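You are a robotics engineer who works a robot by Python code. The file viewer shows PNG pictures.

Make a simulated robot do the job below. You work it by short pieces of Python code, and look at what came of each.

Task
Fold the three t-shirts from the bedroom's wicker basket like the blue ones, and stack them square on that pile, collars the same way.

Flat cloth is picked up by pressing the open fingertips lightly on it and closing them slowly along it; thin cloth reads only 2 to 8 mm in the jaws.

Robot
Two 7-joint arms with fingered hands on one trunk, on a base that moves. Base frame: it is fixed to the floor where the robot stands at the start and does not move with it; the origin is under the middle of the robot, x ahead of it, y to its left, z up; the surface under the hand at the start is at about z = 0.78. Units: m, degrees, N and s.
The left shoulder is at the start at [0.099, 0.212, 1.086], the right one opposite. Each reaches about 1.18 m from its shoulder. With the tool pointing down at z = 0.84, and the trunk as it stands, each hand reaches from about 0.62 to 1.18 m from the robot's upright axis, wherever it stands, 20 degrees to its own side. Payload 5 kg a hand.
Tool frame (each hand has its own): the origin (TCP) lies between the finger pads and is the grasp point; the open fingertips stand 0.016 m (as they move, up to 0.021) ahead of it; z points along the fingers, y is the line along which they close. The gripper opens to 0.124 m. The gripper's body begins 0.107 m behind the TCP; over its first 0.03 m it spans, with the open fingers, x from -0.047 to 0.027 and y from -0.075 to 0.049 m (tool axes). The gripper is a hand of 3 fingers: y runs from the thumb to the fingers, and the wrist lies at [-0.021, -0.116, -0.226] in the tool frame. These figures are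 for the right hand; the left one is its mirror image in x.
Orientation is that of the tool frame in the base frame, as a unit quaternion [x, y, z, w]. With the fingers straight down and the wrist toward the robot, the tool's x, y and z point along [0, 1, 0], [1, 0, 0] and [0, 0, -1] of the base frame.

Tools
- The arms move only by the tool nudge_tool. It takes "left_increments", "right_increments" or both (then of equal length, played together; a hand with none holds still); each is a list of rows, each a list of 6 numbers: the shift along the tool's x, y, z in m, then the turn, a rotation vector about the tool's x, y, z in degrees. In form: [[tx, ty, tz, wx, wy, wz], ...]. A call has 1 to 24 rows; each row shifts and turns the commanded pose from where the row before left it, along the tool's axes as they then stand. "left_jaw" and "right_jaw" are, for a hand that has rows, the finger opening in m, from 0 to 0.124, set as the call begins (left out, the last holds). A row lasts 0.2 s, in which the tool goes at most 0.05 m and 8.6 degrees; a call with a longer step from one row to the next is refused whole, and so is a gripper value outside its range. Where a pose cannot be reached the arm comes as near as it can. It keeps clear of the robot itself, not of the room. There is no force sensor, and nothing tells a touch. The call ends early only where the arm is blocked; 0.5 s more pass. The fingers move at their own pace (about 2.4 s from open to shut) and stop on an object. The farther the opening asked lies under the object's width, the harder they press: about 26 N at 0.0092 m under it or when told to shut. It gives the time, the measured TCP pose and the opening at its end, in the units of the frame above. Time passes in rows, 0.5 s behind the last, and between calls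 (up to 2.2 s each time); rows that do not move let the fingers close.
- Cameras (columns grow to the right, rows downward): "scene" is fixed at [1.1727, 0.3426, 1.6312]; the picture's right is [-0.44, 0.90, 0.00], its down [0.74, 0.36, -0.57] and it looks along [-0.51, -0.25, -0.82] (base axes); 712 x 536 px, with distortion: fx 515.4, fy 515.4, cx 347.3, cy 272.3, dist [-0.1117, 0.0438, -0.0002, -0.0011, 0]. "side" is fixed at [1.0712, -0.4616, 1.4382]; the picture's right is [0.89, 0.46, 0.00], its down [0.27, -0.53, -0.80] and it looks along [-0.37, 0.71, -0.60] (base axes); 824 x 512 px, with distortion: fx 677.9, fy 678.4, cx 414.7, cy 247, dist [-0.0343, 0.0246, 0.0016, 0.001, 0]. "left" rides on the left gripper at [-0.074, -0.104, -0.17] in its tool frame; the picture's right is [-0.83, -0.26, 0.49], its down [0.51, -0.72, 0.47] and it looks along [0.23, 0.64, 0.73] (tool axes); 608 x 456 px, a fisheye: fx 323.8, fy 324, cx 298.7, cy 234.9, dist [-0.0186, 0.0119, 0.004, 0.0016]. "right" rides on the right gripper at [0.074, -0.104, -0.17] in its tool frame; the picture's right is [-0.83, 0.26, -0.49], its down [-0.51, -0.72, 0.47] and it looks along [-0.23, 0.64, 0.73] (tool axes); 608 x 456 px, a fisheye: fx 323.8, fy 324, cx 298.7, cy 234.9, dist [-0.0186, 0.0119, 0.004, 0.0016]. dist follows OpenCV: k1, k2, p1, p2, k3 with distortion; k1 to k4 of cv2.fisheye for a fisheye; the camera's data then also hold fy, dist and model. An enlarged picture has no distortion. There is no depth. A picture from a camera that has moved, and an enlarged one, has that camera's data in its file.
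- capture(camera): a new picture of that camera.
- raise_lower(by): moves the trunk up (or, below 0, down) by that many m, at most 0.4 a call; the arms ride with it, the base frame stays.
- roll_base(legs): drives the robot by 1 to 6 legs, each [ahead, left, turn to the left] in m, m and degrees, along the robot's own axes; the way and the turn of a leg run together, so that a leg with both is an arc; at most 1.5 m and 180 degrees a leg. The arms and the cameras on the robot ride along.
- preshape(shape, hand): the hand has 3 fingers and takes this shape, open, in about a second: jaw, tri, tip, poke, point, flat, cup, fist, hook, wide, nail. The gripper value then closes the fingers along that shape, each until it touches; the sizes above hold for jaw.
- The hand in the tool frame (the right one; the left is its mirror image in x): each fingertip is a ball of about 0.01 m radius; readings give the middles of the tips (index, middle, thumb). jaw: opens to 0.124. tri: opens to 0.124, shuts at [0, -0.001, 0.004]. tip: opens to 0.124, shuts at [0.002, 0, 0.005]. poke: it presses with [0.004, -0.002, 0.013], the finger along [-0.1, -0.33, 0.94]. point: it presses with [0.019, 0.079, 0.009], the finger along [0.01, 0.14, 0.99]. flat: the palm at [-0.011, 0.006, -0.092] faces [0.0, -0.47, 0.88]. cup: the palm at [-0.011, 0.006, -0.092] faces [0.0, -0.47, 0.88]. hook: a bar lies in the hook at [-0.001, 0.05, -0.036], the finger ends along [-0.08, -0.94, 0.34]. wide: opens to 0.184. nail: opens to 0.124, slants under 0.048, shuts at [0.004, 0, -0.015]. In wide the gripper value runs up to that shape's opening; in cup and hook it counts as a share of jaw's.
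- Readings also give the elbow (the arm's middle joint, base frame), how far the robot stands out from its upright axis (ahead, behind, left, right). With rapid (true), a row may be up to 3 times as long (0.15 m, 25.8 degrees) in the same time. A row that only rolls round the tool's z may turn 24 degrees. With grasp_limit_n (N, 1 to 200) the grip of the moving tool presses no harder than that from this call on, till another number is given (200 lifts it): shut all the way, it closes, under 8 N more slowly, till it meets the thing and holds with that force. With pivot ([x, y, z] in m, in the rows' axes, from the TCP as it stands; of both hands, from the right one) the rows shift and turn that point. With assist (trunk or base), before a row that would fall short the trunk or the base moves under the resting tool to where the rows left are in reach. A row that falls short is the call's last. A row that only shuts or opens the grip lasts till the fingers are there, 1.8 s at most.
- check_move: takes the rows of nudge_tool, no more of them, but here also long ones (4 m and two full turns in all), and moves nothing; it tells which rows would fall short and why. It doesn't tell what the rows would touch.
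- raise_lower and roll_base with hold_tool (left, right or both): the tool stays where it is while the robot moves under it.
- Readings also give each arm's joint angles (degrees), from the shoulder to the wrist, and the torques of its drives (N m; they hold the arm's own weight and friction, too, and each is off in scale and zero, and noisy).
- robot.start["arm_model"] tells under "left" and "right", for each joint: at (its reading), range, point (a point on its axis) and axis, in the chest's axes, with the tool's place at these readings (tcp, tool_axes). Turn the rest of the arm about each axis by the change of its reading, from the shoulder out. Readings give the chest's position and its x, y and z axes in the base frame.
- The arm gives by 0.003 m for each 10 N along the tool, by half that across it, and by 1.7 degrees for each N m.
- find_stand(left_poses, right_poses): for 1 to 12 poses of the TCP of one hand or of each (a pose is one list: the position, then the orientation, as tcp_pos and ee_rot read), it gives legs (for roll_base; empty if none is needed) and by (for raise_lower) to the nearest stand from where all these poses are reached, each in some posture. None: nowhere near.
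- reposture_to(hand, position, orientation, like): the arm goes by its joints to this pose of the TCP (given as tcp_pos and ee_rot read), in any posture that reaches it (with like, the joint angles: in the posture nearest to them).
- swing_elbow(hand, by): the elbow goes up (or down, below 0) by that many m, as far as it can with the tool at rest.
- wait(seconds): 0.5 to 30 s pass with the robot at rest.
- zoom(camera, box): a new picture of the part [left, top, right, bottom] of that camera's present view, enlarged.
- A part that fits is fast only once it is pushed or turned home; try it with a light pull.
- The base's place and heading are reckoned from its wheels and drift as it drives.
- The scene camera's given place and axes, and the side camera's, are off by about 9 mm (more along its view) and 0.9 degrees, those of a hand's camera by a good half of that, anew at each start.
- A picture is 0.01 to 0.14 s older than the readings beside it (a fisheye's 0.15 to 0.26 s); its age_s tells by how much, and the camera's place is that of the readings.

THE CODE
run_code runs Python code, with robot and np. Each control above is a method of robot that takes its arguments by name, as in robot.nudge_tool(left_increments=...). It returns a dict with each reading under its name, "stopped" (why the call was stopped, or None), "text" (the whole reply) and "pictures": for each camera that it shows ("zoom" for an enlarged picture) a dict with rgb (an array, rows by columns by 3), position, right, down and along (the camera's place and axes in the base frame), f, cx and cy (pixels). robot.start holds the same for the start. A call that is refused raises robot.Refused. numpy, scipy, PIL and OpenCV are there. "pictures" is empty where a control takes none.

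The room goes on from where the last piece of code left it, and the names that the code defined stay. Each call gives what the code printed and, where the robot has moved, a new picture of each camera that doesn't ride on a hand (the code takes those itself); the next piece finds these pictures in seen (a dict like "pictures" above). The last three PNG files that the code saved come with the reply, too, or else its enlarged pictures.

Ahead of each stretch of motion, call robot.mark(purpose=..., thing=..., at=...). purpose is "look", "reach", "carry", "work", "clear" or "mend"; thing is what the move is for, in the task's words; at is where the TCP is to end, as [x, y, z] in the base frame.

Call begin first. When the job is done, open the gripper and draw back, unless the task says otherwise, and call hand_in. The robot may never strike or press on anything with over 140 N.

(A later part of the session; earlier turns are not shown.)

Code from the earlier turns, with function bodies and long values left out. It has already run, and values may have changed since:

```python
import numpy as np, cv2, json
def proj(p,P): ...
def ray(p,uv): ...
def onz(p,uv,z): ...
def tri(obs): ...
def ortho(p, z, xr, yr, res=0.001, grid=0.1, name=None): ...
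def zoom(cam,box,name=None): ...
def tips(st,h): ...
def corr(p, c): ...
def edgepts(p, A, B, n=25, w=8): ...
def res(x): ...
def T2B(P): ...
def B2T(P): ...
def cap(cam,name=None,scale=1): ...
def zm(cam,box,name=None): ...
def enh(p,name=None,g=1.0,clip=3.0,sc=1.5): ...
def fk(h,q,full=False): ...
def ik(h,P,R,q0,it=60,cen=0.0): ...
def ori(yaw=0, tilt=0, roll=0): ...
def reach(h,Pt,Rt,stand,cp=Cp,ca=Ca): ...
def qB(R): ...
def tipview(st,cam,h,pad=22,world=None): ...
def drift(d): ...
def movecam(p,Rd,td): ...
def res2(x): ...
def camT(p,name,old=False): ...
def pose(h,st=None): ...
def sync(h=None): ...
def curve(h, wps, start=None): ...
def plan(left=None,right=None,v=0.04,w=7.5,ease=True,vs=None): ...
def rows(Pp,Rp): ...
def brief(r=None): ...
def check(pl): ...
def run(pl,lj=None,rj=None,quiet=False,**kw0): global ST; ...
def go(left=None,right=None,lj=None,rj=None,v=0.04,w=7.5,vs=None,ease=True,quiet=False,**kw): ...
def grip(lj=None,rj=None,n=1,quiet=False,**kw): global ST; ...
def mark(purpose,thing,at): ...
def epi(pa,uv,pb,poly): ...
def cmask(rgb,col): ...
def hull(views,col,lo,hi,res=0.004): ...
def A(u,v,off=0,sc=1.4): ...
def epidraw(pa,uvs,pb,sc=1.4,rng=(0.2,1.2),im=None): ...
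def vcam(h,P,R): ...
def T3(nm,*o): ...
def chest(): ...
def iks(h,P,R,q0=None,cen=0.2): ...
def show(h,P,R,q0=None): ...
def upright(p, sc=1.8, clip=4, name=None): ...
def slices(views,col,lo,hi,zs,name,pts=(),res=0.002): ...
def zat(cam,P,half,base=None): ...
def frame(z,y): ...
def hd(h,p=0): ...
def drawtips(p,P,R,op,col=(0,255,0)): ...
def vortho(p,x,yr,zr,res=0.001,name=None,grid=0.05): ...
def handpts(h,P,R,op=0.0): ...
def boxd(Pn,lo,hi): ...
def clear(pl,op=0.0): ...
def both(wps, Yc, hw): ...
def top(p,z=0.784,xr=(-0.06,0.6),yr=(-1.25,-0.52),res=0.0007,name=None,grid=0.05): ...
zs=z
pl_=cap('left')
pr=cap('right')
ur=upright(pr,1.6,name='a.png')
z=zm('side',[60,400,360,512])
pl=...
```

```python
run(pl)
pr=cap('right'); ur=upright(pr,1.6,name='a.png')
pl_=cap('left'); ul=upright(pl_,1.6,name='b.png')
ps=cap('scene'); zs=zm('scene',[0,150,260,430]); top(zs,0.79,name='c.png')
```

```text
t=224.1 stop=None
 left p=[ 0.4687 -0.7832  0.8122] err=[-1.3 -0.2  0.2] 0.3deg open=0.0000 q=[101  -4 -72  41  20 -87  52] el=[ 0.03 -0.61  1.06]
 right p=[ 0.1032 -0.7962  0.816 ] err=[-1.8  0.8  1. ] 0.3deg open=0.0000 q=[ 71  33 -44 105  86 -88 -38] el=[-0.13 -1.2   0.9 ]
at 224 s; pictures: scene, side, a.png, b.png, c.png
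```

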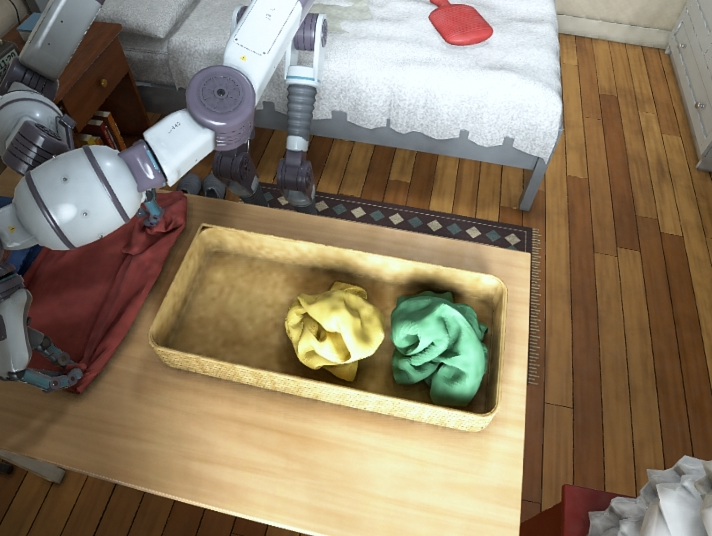

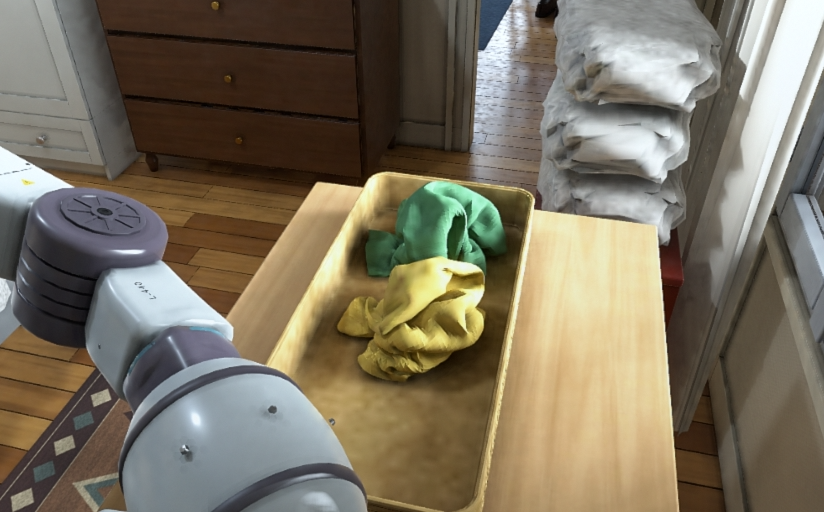

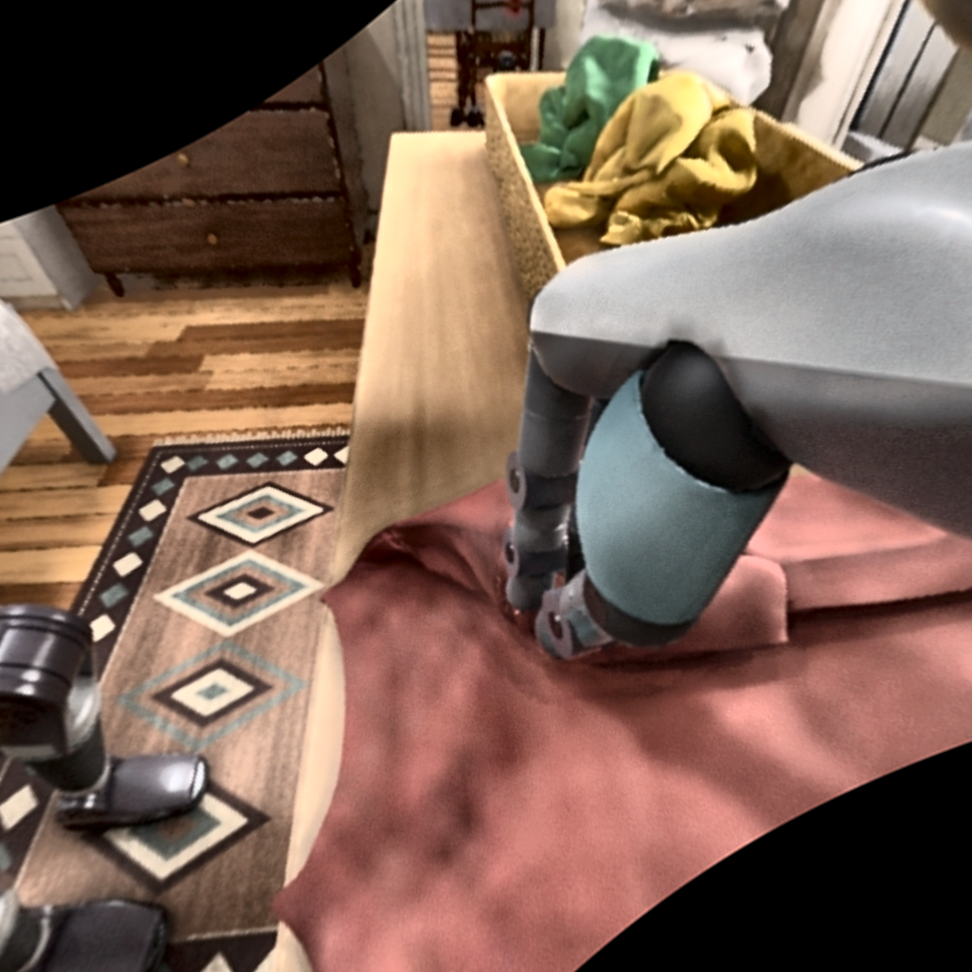

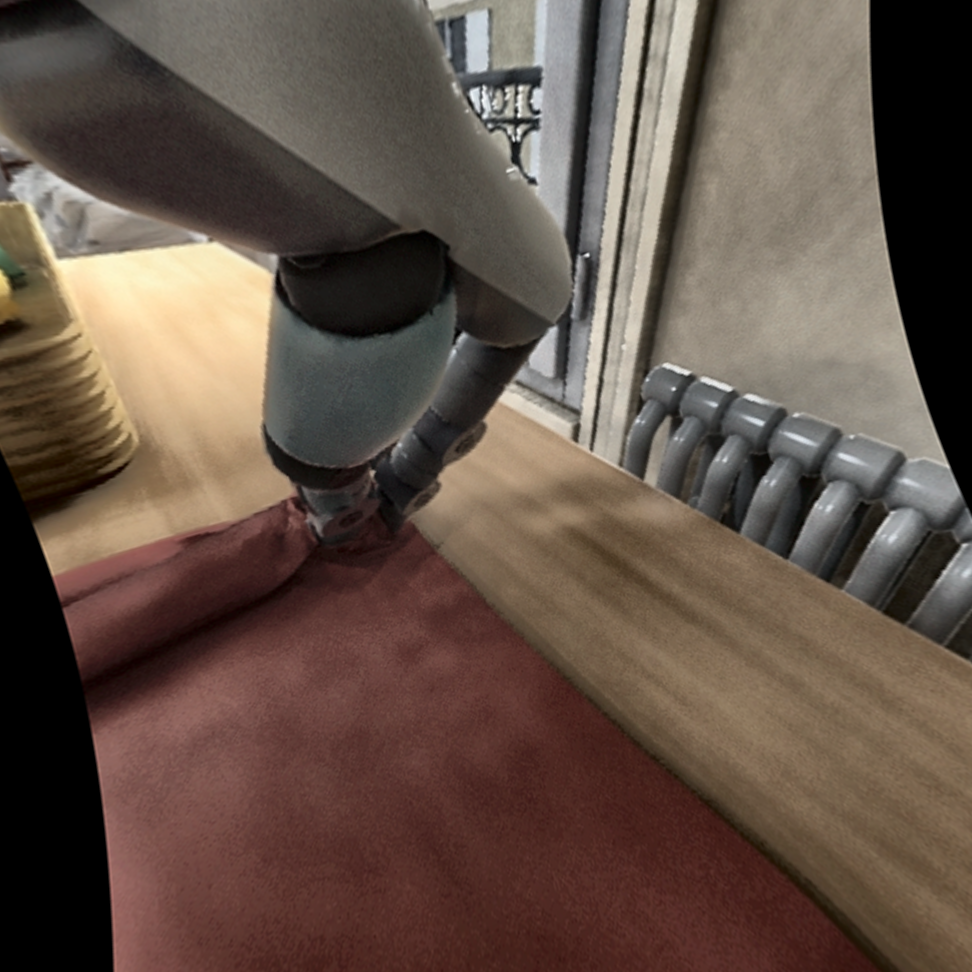

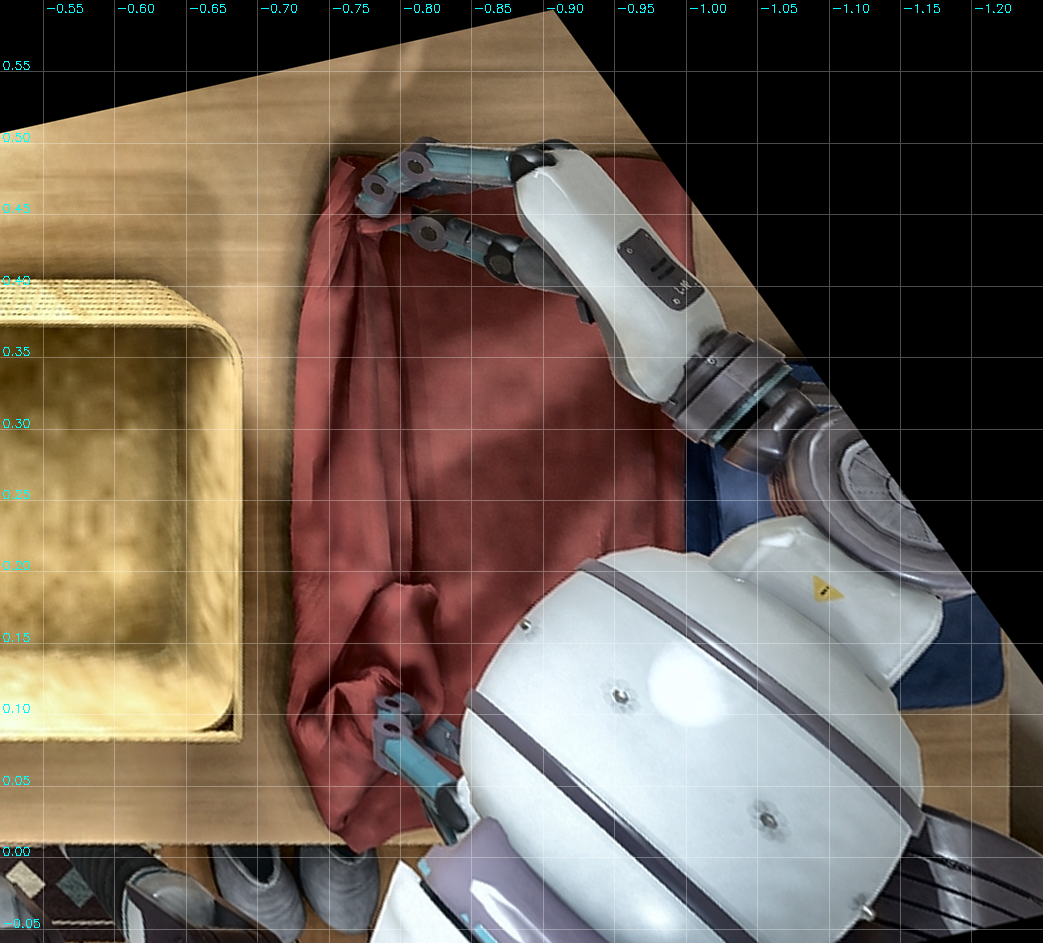

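```python
pl=plan(left=[((0.472,-0.792,0.809),ori(15,0,25))],right=[((0.10,-0.825,0.815),ori(93,0,10))],v=0.015)
clear(pl); run(pl)
zs=zm('scene',[0,150,260,430]); top(zs,0.79,name='c.png')
z=zat('scene',(0.10,-0.78,0.80),0.12); enh(z,'a.png',sc=1.4)
z=zat('scene',(0.45,-0.78,0.80),0.10); enh(z,'b.png',sc=1.4)
```

```text
left clear: basket 0.124@0 table 0.010 pile 0.103 arm 0.127 ikerr 0.000 end q [101  -6 -73  38  20 -85  52]
right clear: basket 0.083@0 table 0.017 pile 0.127 arm 0.097 ikerr 0.000 end q [ 69  36 -42 106  86 -88 -38]
hand-hand 0.053@0
t=225.2 stop=None
 left p=[ 0.4699 -0.7933  0.8082] err=[-2.1 -1.3 -0.8] 0.3deg open=0.0000 q=[104  -5 -79  39  26 -85  54] el=[ 0.04 -0.62  1.07]
 right p=[ 0.0984 -0.8239  0.8152] err=[-1.6  1.1  0.2] 0.1deg open=0.0000 q=[ 69  36 -42 106  86 -88 -38] el=[-0.14 -1.22  0.91]
at 225 s; pictures: scene, side, c.png, a.png, b.png
```

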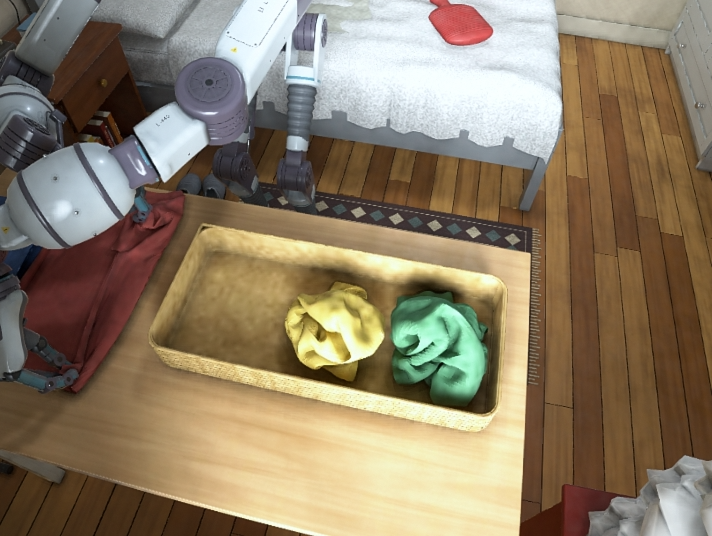

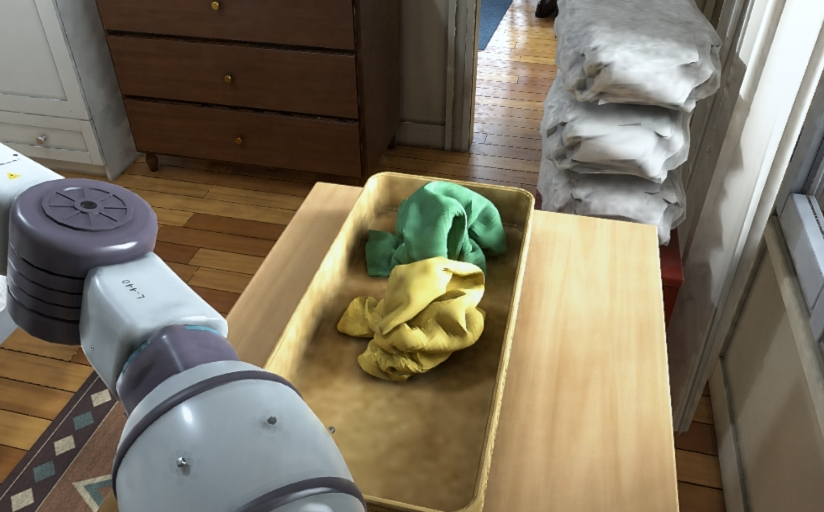

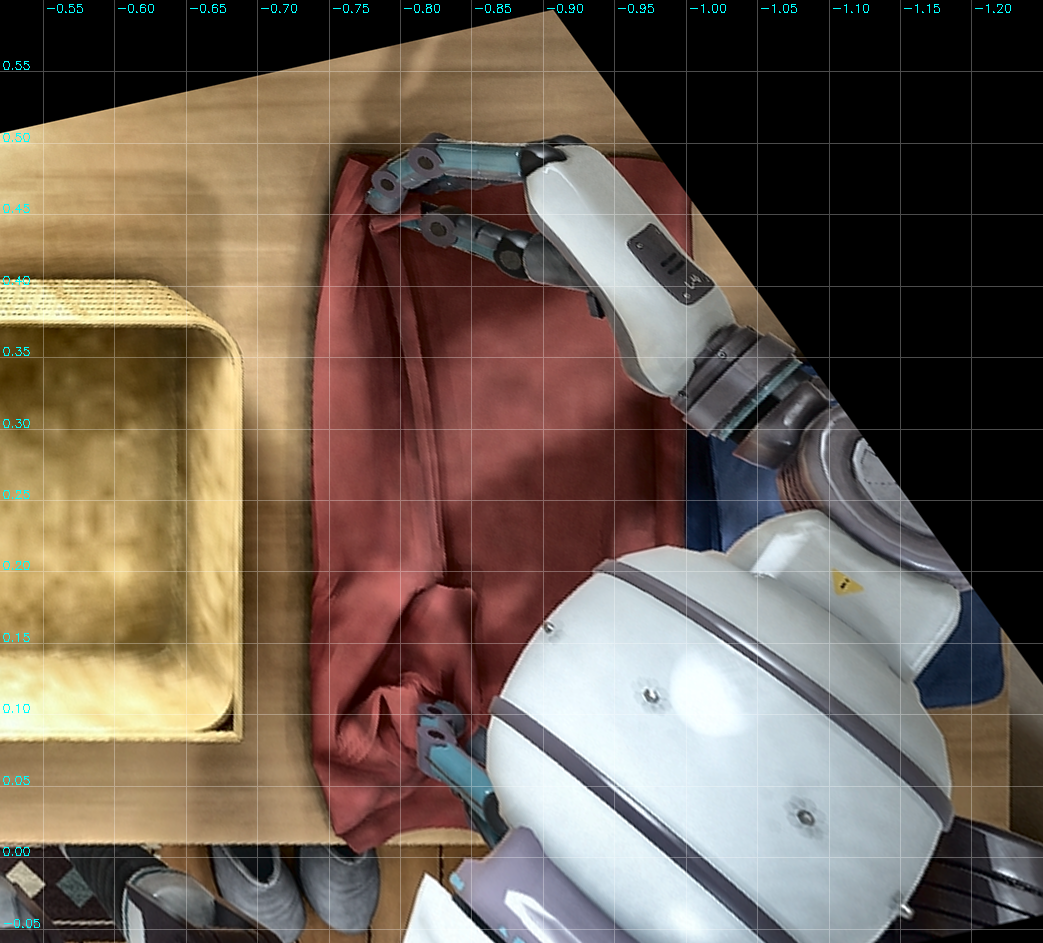

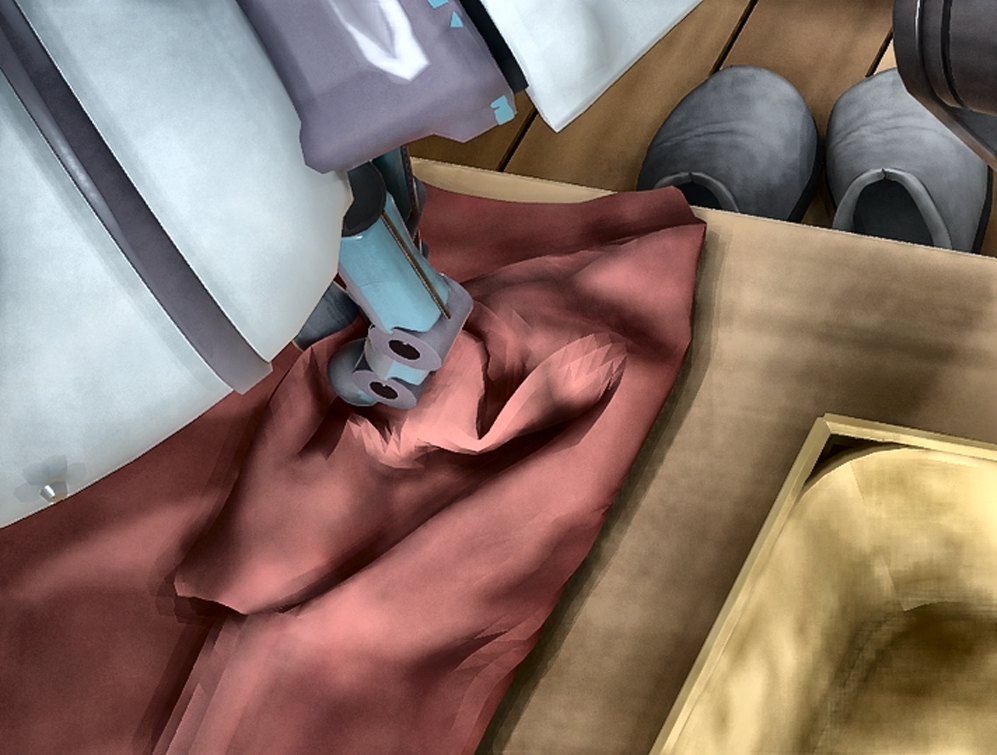

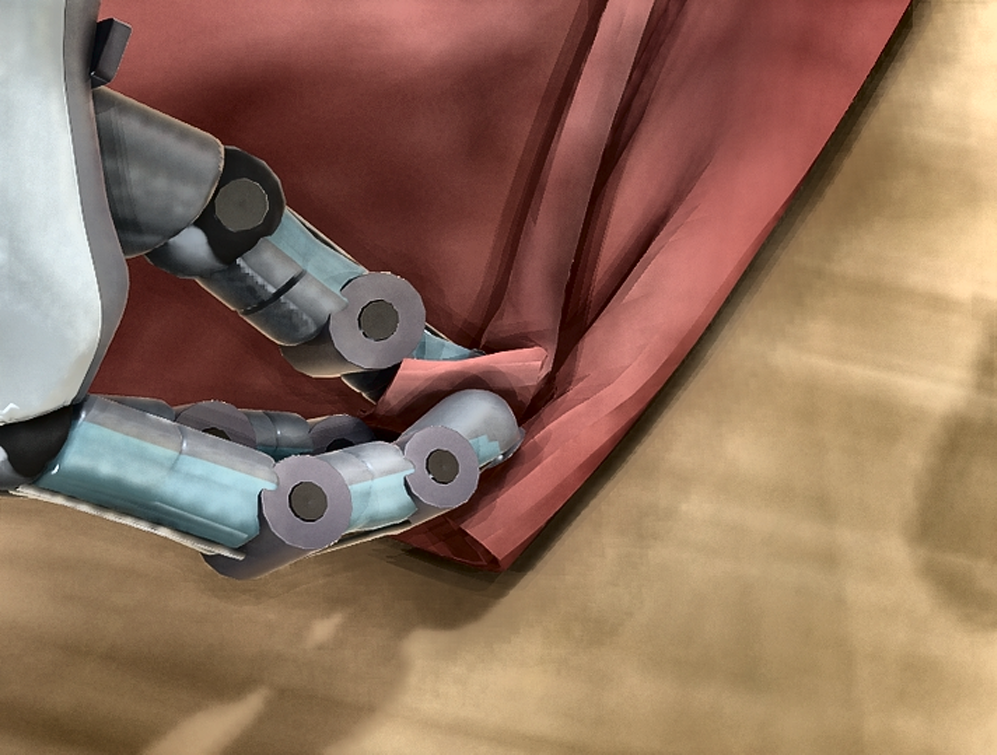

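```python
mark('clear','red t-shirt: left flap',(0.10,-0.86,0.88))
grip(lj=0.04,rj=0.04,n=3,quiet=True)
pl=plan(left=[((0.475,-0.805,0.835),ori(12,0,20)),((0.475,-0.85,0.88),ori(0,0,0))],right=[((0.10,-0.832,0.845),ori(92,0,8)),((0.09,-0.90,0.895),ori(80,0,0))],v=0.03)
clear(pl,0.04); check(pl)
```

```text
left clear: basket 0.139@0 table 0.010 pile 0.103 arm 0.139 ikerr 0.000 end q [102   6 -68  59  36 -72  51]
right clear: basket 0.098@0 table 0.017 pile 0.091 arm 0.106 ikerr 0.000 end q [ 66  48 -33 120  84 -82 -28]
hand-hand 0.068@0
check: every row is in reach
left fingertips at the last pose, as now bent (base frame): [[1.112, -0.3, 0.875], [1.105, -0.276, 0.874], [1.051, -0.306, 0.876]]
right fingertips at the last pose, as now bent (base frame): [[0.707, -0.408, 0.891], [0.732, -0.406, 0.891], [0.72, -0.468, 0.892]]
at 227 s; pictures: scene, side
```

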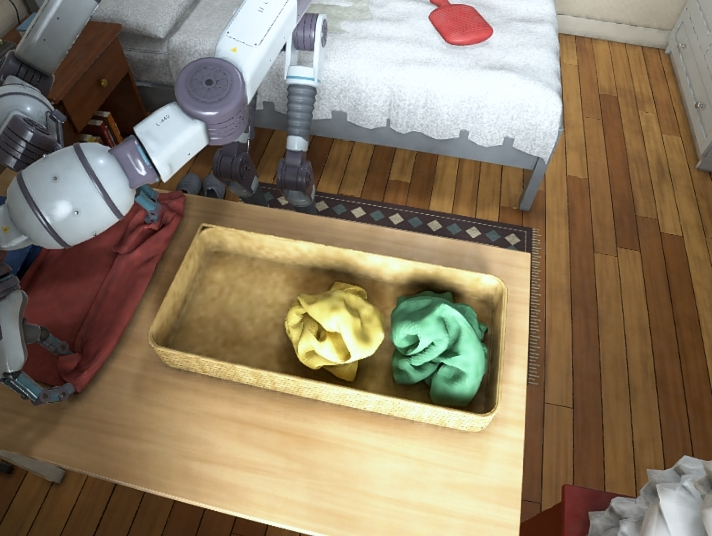

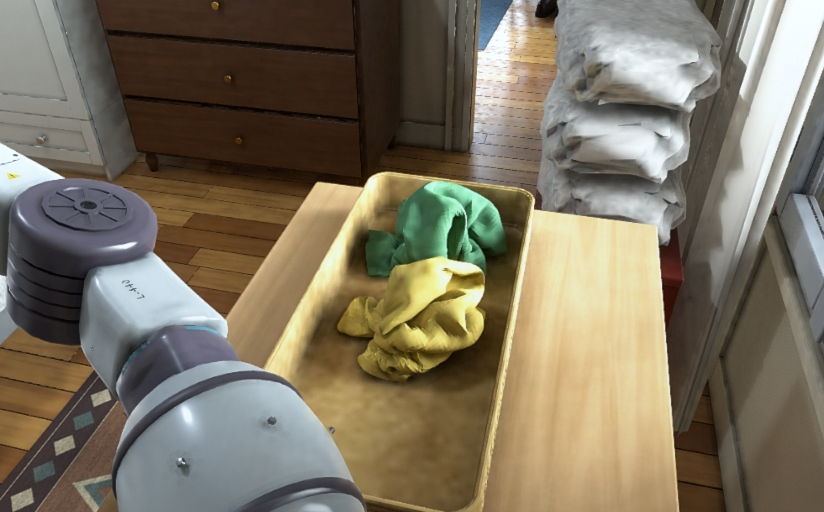

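```python
z=zat('scene',(0.10,-0.80,0.80),0.09); enh(z,'a.png',sc=1.2)
z=zat('scene',(0.46,-0.79,0.80),0.08); enh(z,'b.png',sc=1.2)
pr=cap('right'); z=zat('right',(0.10,-0.82,0.80),0.09,pr); upright(z,1.3,name='c.png')
```

```text
at 227 s; pictures: a.png, b.png, c.png
```

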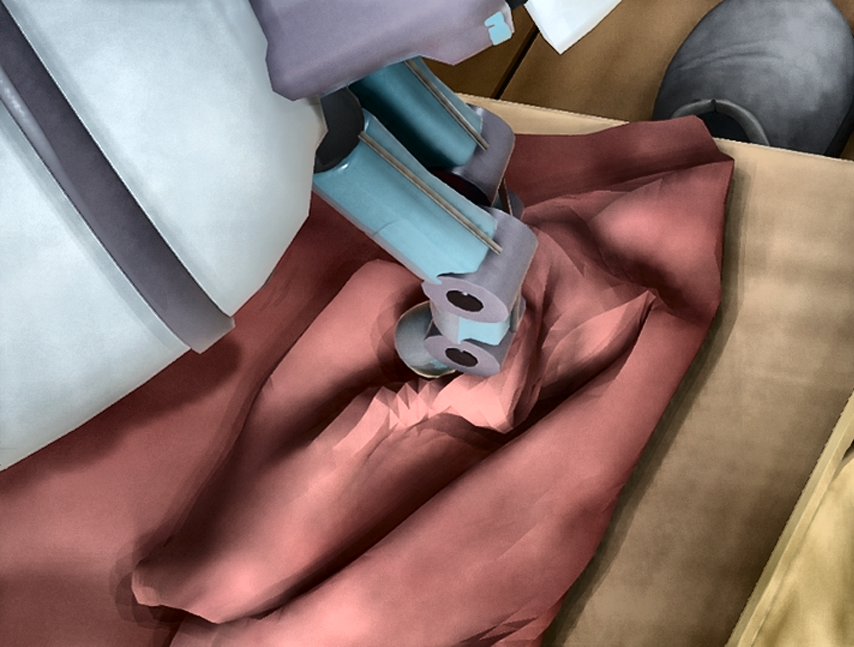

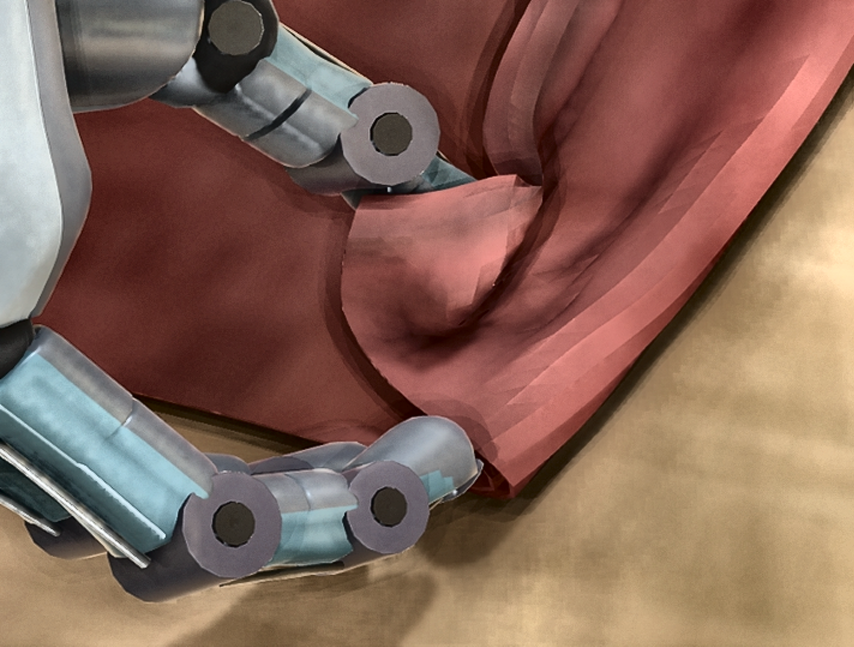

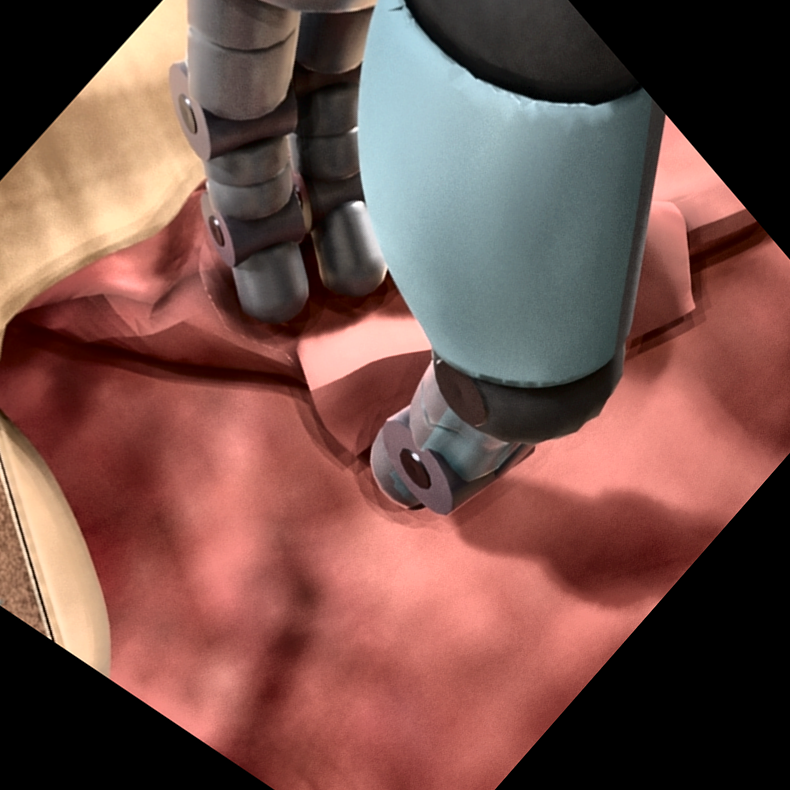

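```python
pl=plan(left=[((0.497,-0.815,0.818),ori(12,0,20)),((0.515,-0.85,0.86),ori(5,0,10))],right=[((0.099,-0.827,0.835),ori(93,0,8)),((0.095,-0.83,0.865),ori(90,0,3))],v=0.025)
clear(pl,0.04); check(pl)
```

```text
left clear: basket 0.139@0 table 0.010 pile 0.103 arm 0.139 ikerr 0.000 end q [106  -6 -72  37  33 -71  48]
right clear: basket 0.098@0 table 0.017 pile 0.116 arm 0.106 ikerr 0.000 end q [ 70  39 -40 114  84 -86 -33]
hand-hand 0.068@0
check: every row is in reach
left fingertips at the last pose, as now bent (base frame): [[1.151, -0.288, 0.853], [1.142, -0.264, 0.857], [1.09, -0.299, 0.856]]
right fingertips at the last pose, as now bent (base frame): [[0.691, -0.341, 0.861], [0.715, -0.335, 0.86], [0.714, -0.398, 0.862]]
at 227 s; pictures: scene, side
```

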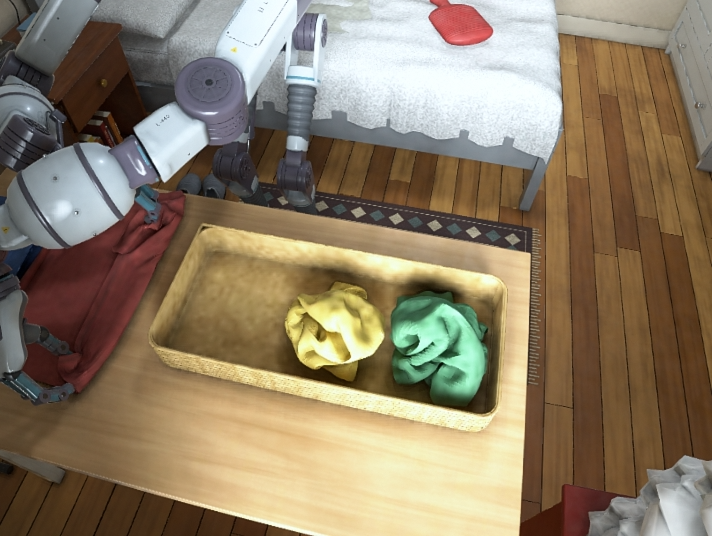

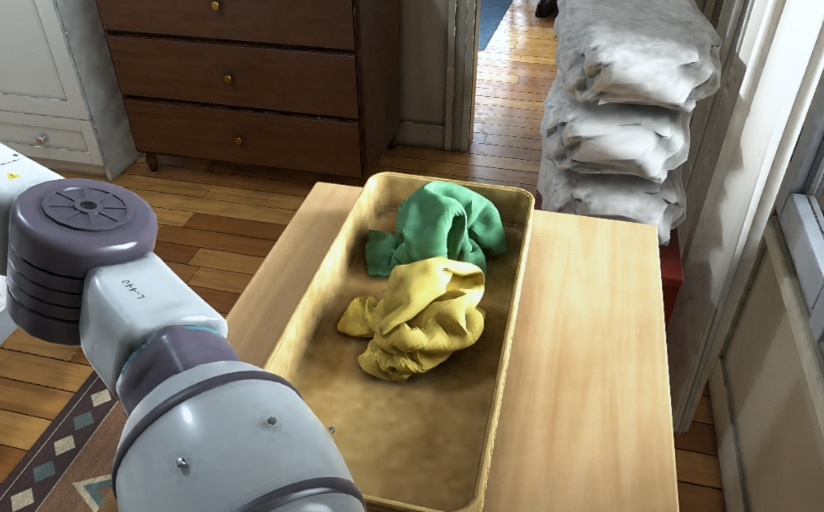

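```python
run(pl)
zs=zm('scene',[0,150,260,430]); top(zs,0.79,name='c.png')
z1=zat('scene',(0.10,-0.80,0.80),0.10); enh(z1,'a.png',sc=1.2)
pr=cap('right'); z=zat('right',(0.10,-0.80,0.80),0.12,pr); ur=upright(z,1.3,name='b.png')
```

```text
t=228.8 stop=None
 left p=[ 0.5128 -0.85    0.8588] err=[-2.2  0.  -1.2] 0.3deg open=0.0387 q=[109  -5 -81  37  41 -70  50] el=[ 0.05 -0.61  1.12]
 right p=[ 0.0952 -0.8296  0.8659] err=[0.2 0.4 0.9] 0.4deg open=0.0388 q=[ 70  40 -40 115  84 -85 -33] el=[-0.15 -1.25  0.93]
at 229 s; pictures: scene, side, c.png, a.png, b.png
```

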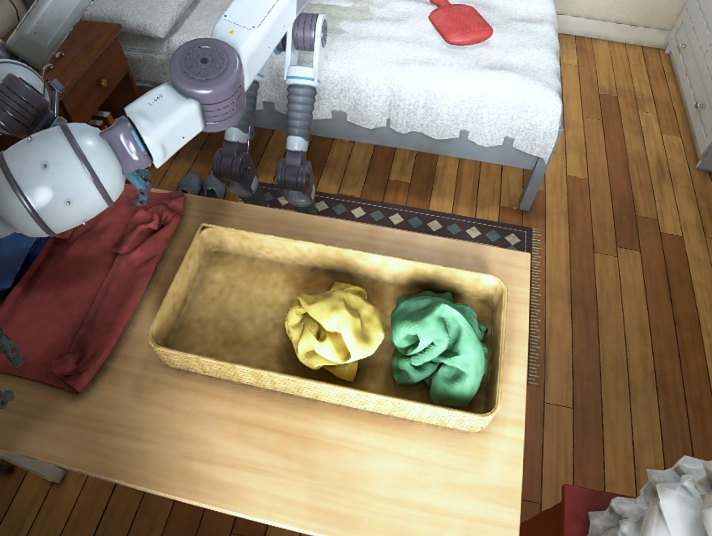

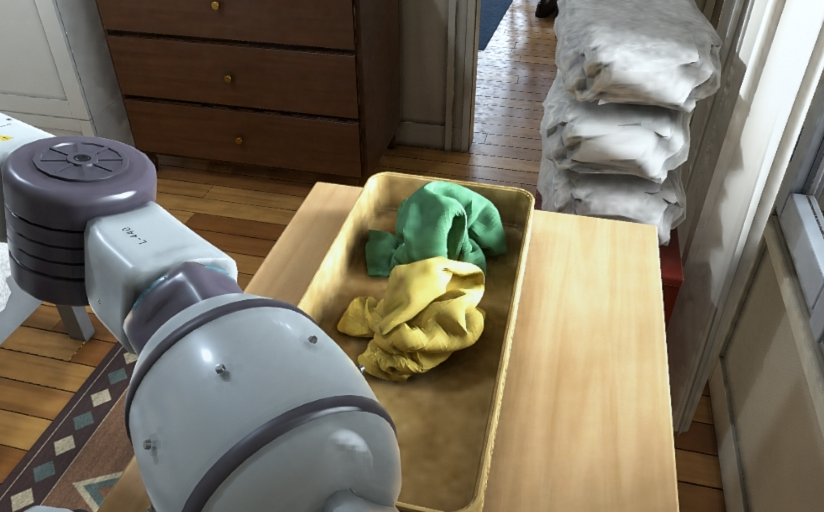

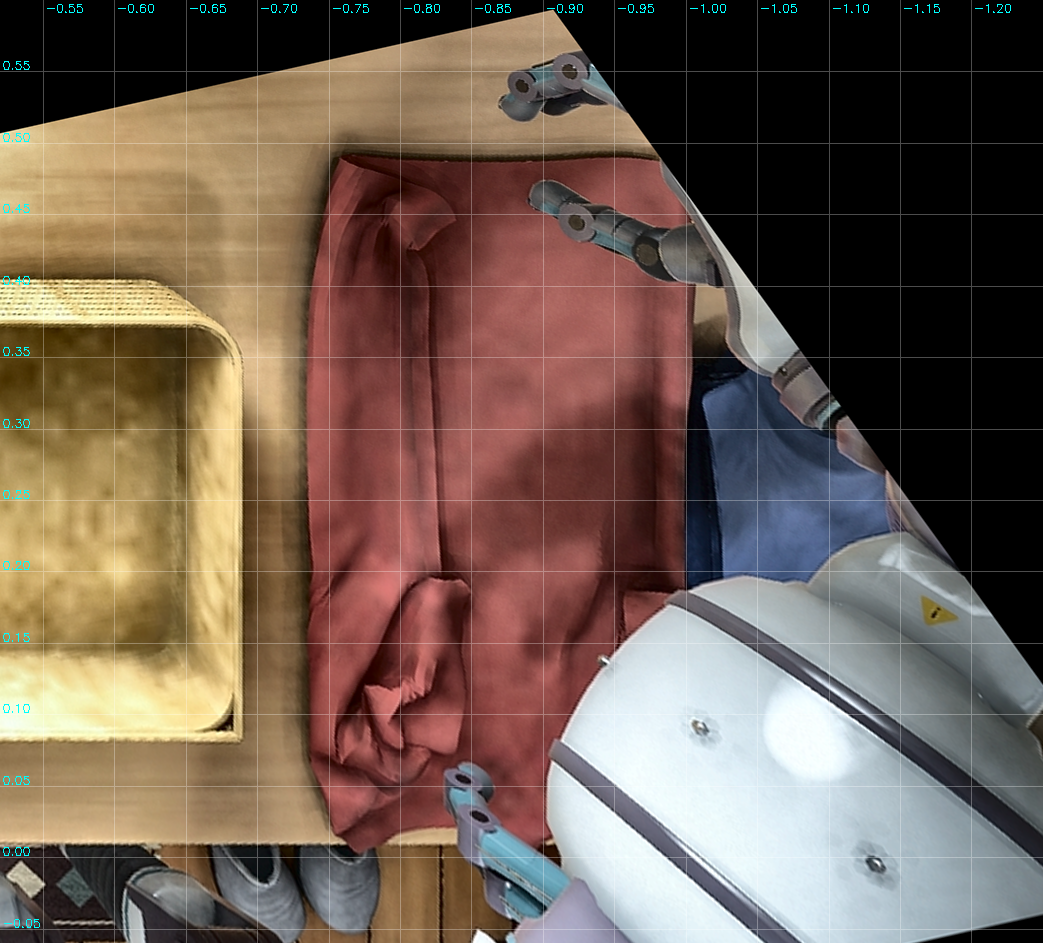

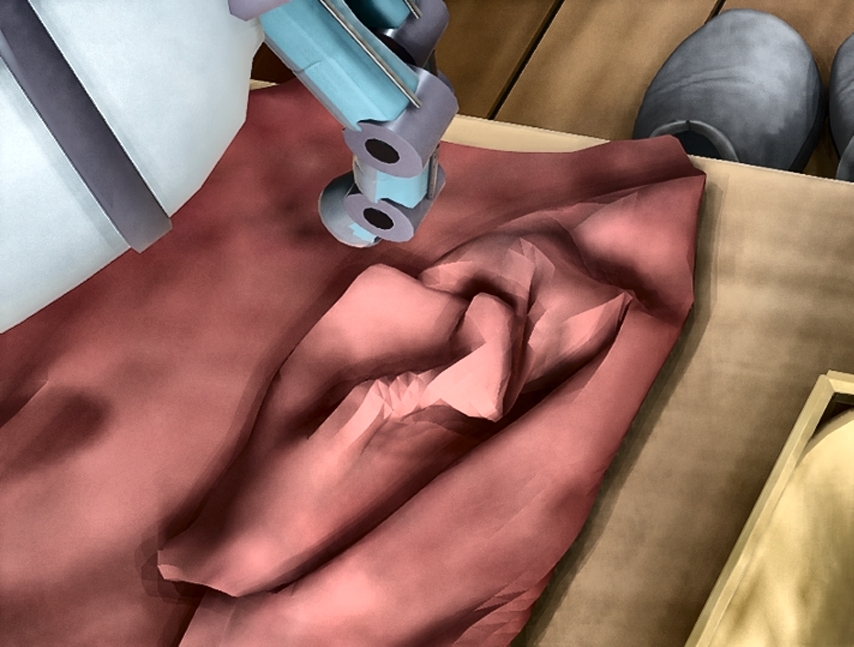

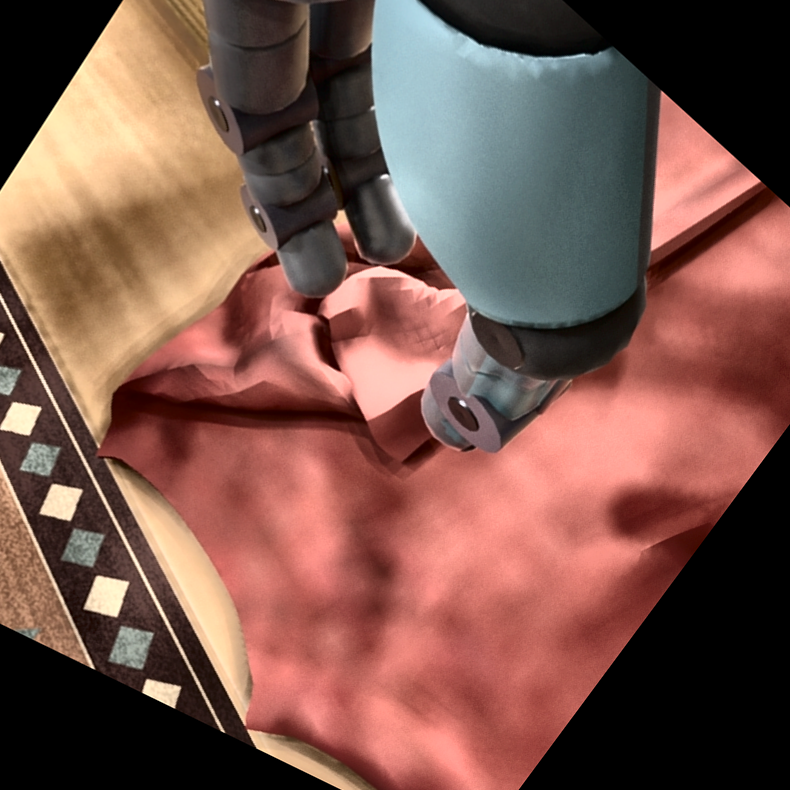

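```python
z1s=dict(z1)
def S(uv,sc): return (uv[0]/sc,uv[1]/sc)
for nm,a,b in [('serrated',(400,385),(432,290)),('peak',(490,412),(385,268)),('crest near',(485,297),(330,310)),('tip crest',(378,266),(372,430)),('neck',(680,137),(100,456)),('shoulder corner',(703,178),(115,392))]:
    print(nm,tri([(z1,S(a,1.2)),(ur,b)]))
```

```text
serrated (array([ 0.13097618, -0.795816  ,  0.81047107]), [0.0028, 0.0028])
peak (array([ 0.12708222, -0.7720207 ,  0.80063009]), [0.0018, 0.0018])
crest near (array([ 0.09539419, -0.78431098,  0.8120493 ]), [0.0019, 0.0019])
tip crest (array([ 0.08388416, -0.82802242,  0.80174484]), [0.0026, 0.0026])
neck (array([-1.56358265e-04, -7.73085815e-01,  7.81841598e-01]), [0.0028, 0.0028])
shoulder corner (array([ 0.01687194, -0.75578807,  0.78687037]), [0.0013, 0.0013])
at 229 s; pictures: none, as the robot has not moved
```

```python
pl_=cap('left'); top(pl_,0.785,xr=(0.25,0.62),yr=(-1.2,-0.7),res=0.0006,name='a.png')
top(pr,0.787,xr=(-0.05,0.35),yr=(-1.1,-0.7),res=0.0005,name='b.png')
upright(pl_,1.6,name='c.png')
```

```text
at 229 s; pictures: a.png, b.png, c.png
```

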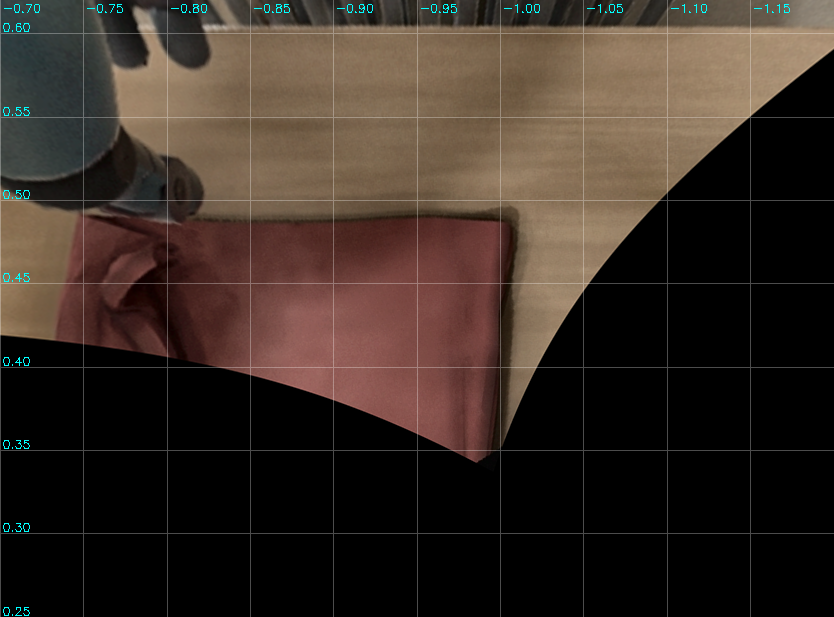

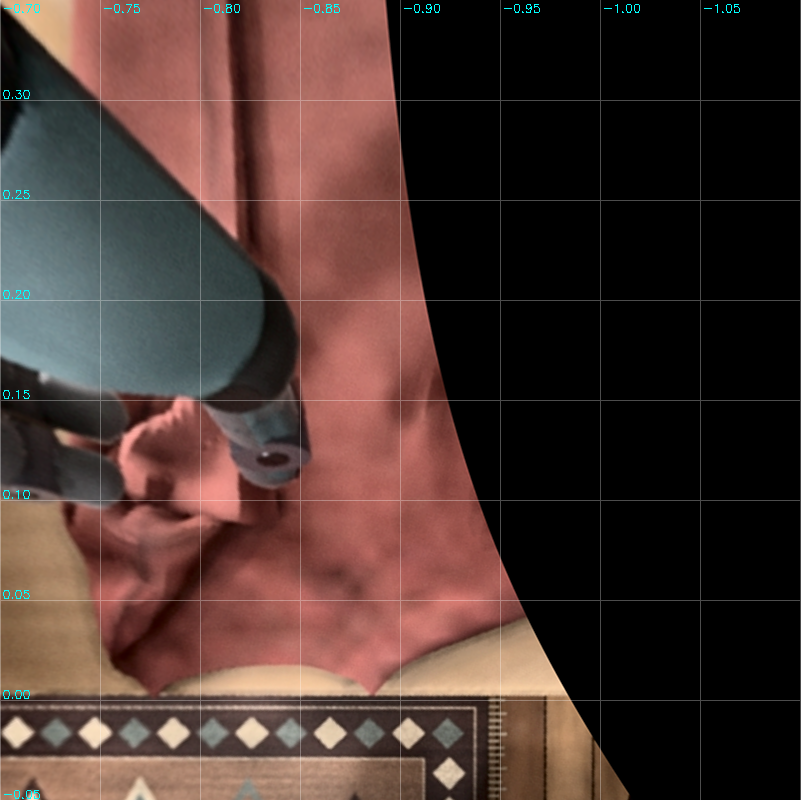

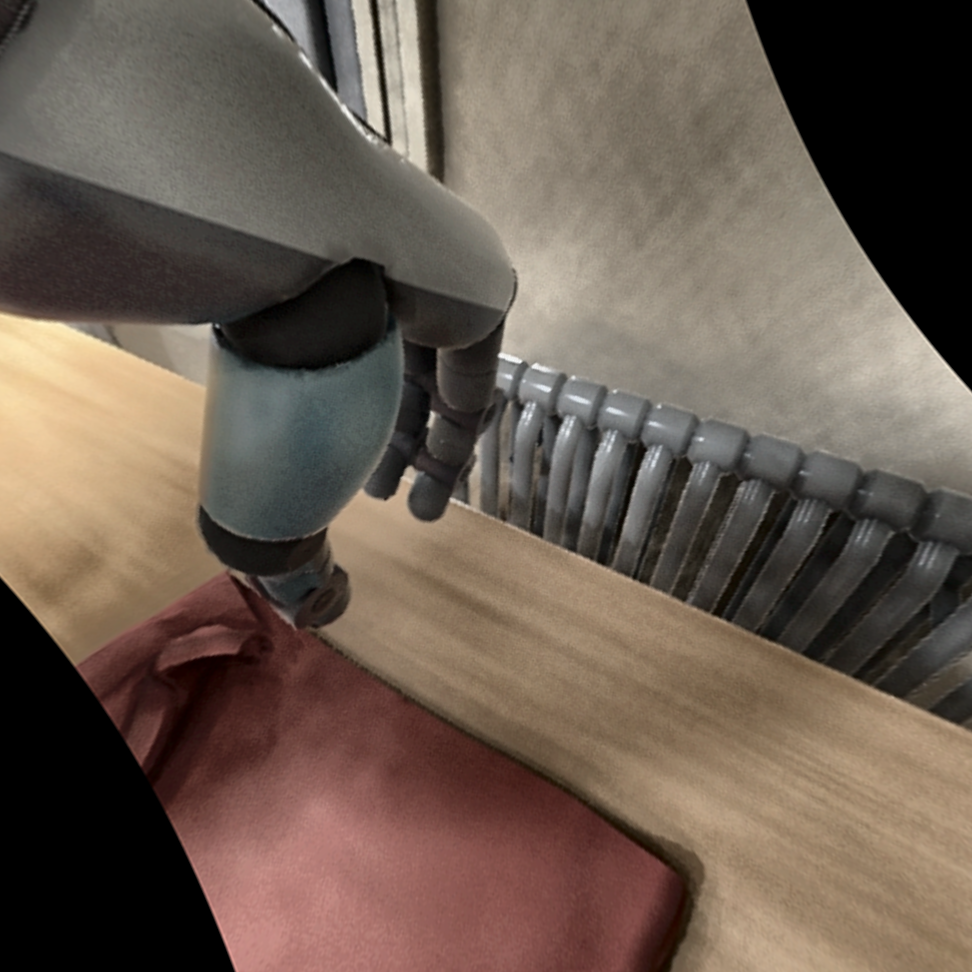

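```python
z2=zat('scene',(0.455,-0.80,0.805),0.07); enh(z2,'a.png',sc=1.2)
z=zat('left',(0.455,-0.80,0.805),0.07,pl_); ul=upright(z,1.3,name='b.png'); print(pl_['position'])
```

```text
[ 0.41666364 -0.96370489  1.01849448]
at 229 s; pictures: a.png, b.png
```

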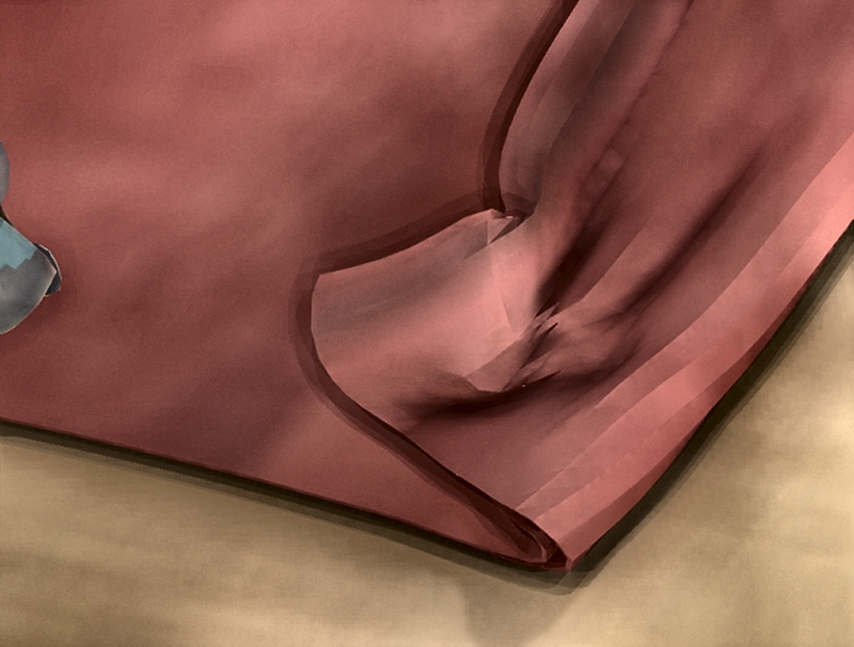

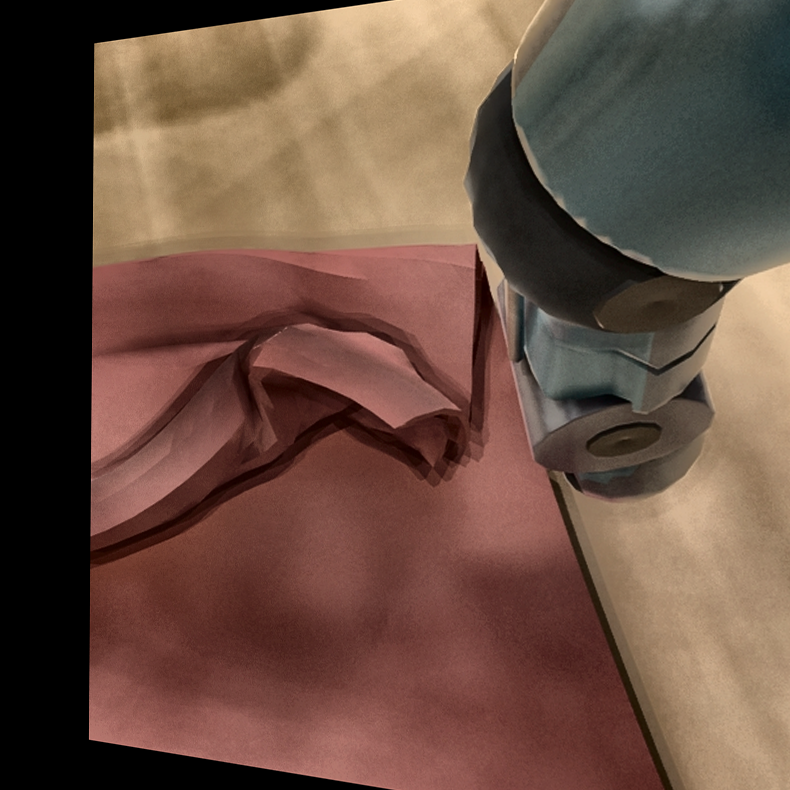

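```python
for nm,a,b in [('corner',(318,275),(397,428)),('corner b',(318,275),(462,410)),('kink',(497,212),(255,365)),('kink b',(497,212),(290,326)),('hem fold',(568,565),(477,246))]:
    print(nm,tri([(z2,S(a,1.2)),(ul,b)]))
```

```text
corner (array([ 0.45459008, -0.81820199,  0.81819704]), [0.0002, 0.0002])
corner b (array([ 0.46083305, -0.81760841,  0.82157354]), [0.0054, 0.0054])
kink (array([ 0.4334331 , -0.79423764,  0.81388509]), [0.0002, 0.0002])
kink b (array([ 0.43828589, -0.79058709,  0.81996186]), [0.0027, 0.0027])
hem fold (array([ 0.48999359, -0.75608268,  0.793034  ]), [0.0013, 0.0013])
at 229 s; pictures: none, as the robot has not moved
```

```python
mark('mend','red t-shirt: smooth left sleeve and hem corner',(0.113,-0.788,0.816))
pl=plan(left=[((0.455,-0.812,0.848),ori(18,0,12)),((0.449,-0.808,0.818),ori(22,0,12))],right=[((0.111,-0.792,0.845),ori(80,0,0)),((0.113,-0.788,0.816),ori(78,0,0))],v=0.03)
clear(pl,0.04); check(pl)
```

```text
left clear: basket 0.135@5 table 0.021 pile 0.135 arm 0.142 ikerr 0.000 end q [106   2 -84  53  36 -86  72]
right clear: basket 0.068@5 table 0.020 pile 0.129 arm 0.110 ikerr 0.000 end q [ 67  37 -43 115  69 -78 -23]
hand-hand 0.090@4
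check: every row is in reach
left fingertips at the last pose, as now bent (base frame): [[1.075, -0.253, 0.811], [1.06, -0.234, 0.816], [1.02, -0.281, 0.814]]
right fingertips at the last pose, as now bent (base frame): [[0.705, -0.294, 0.812], [0.73, -0.293, 0.812], [0.715, -0.354, 0.813]]
at 229 s; pictures: scene, side
```

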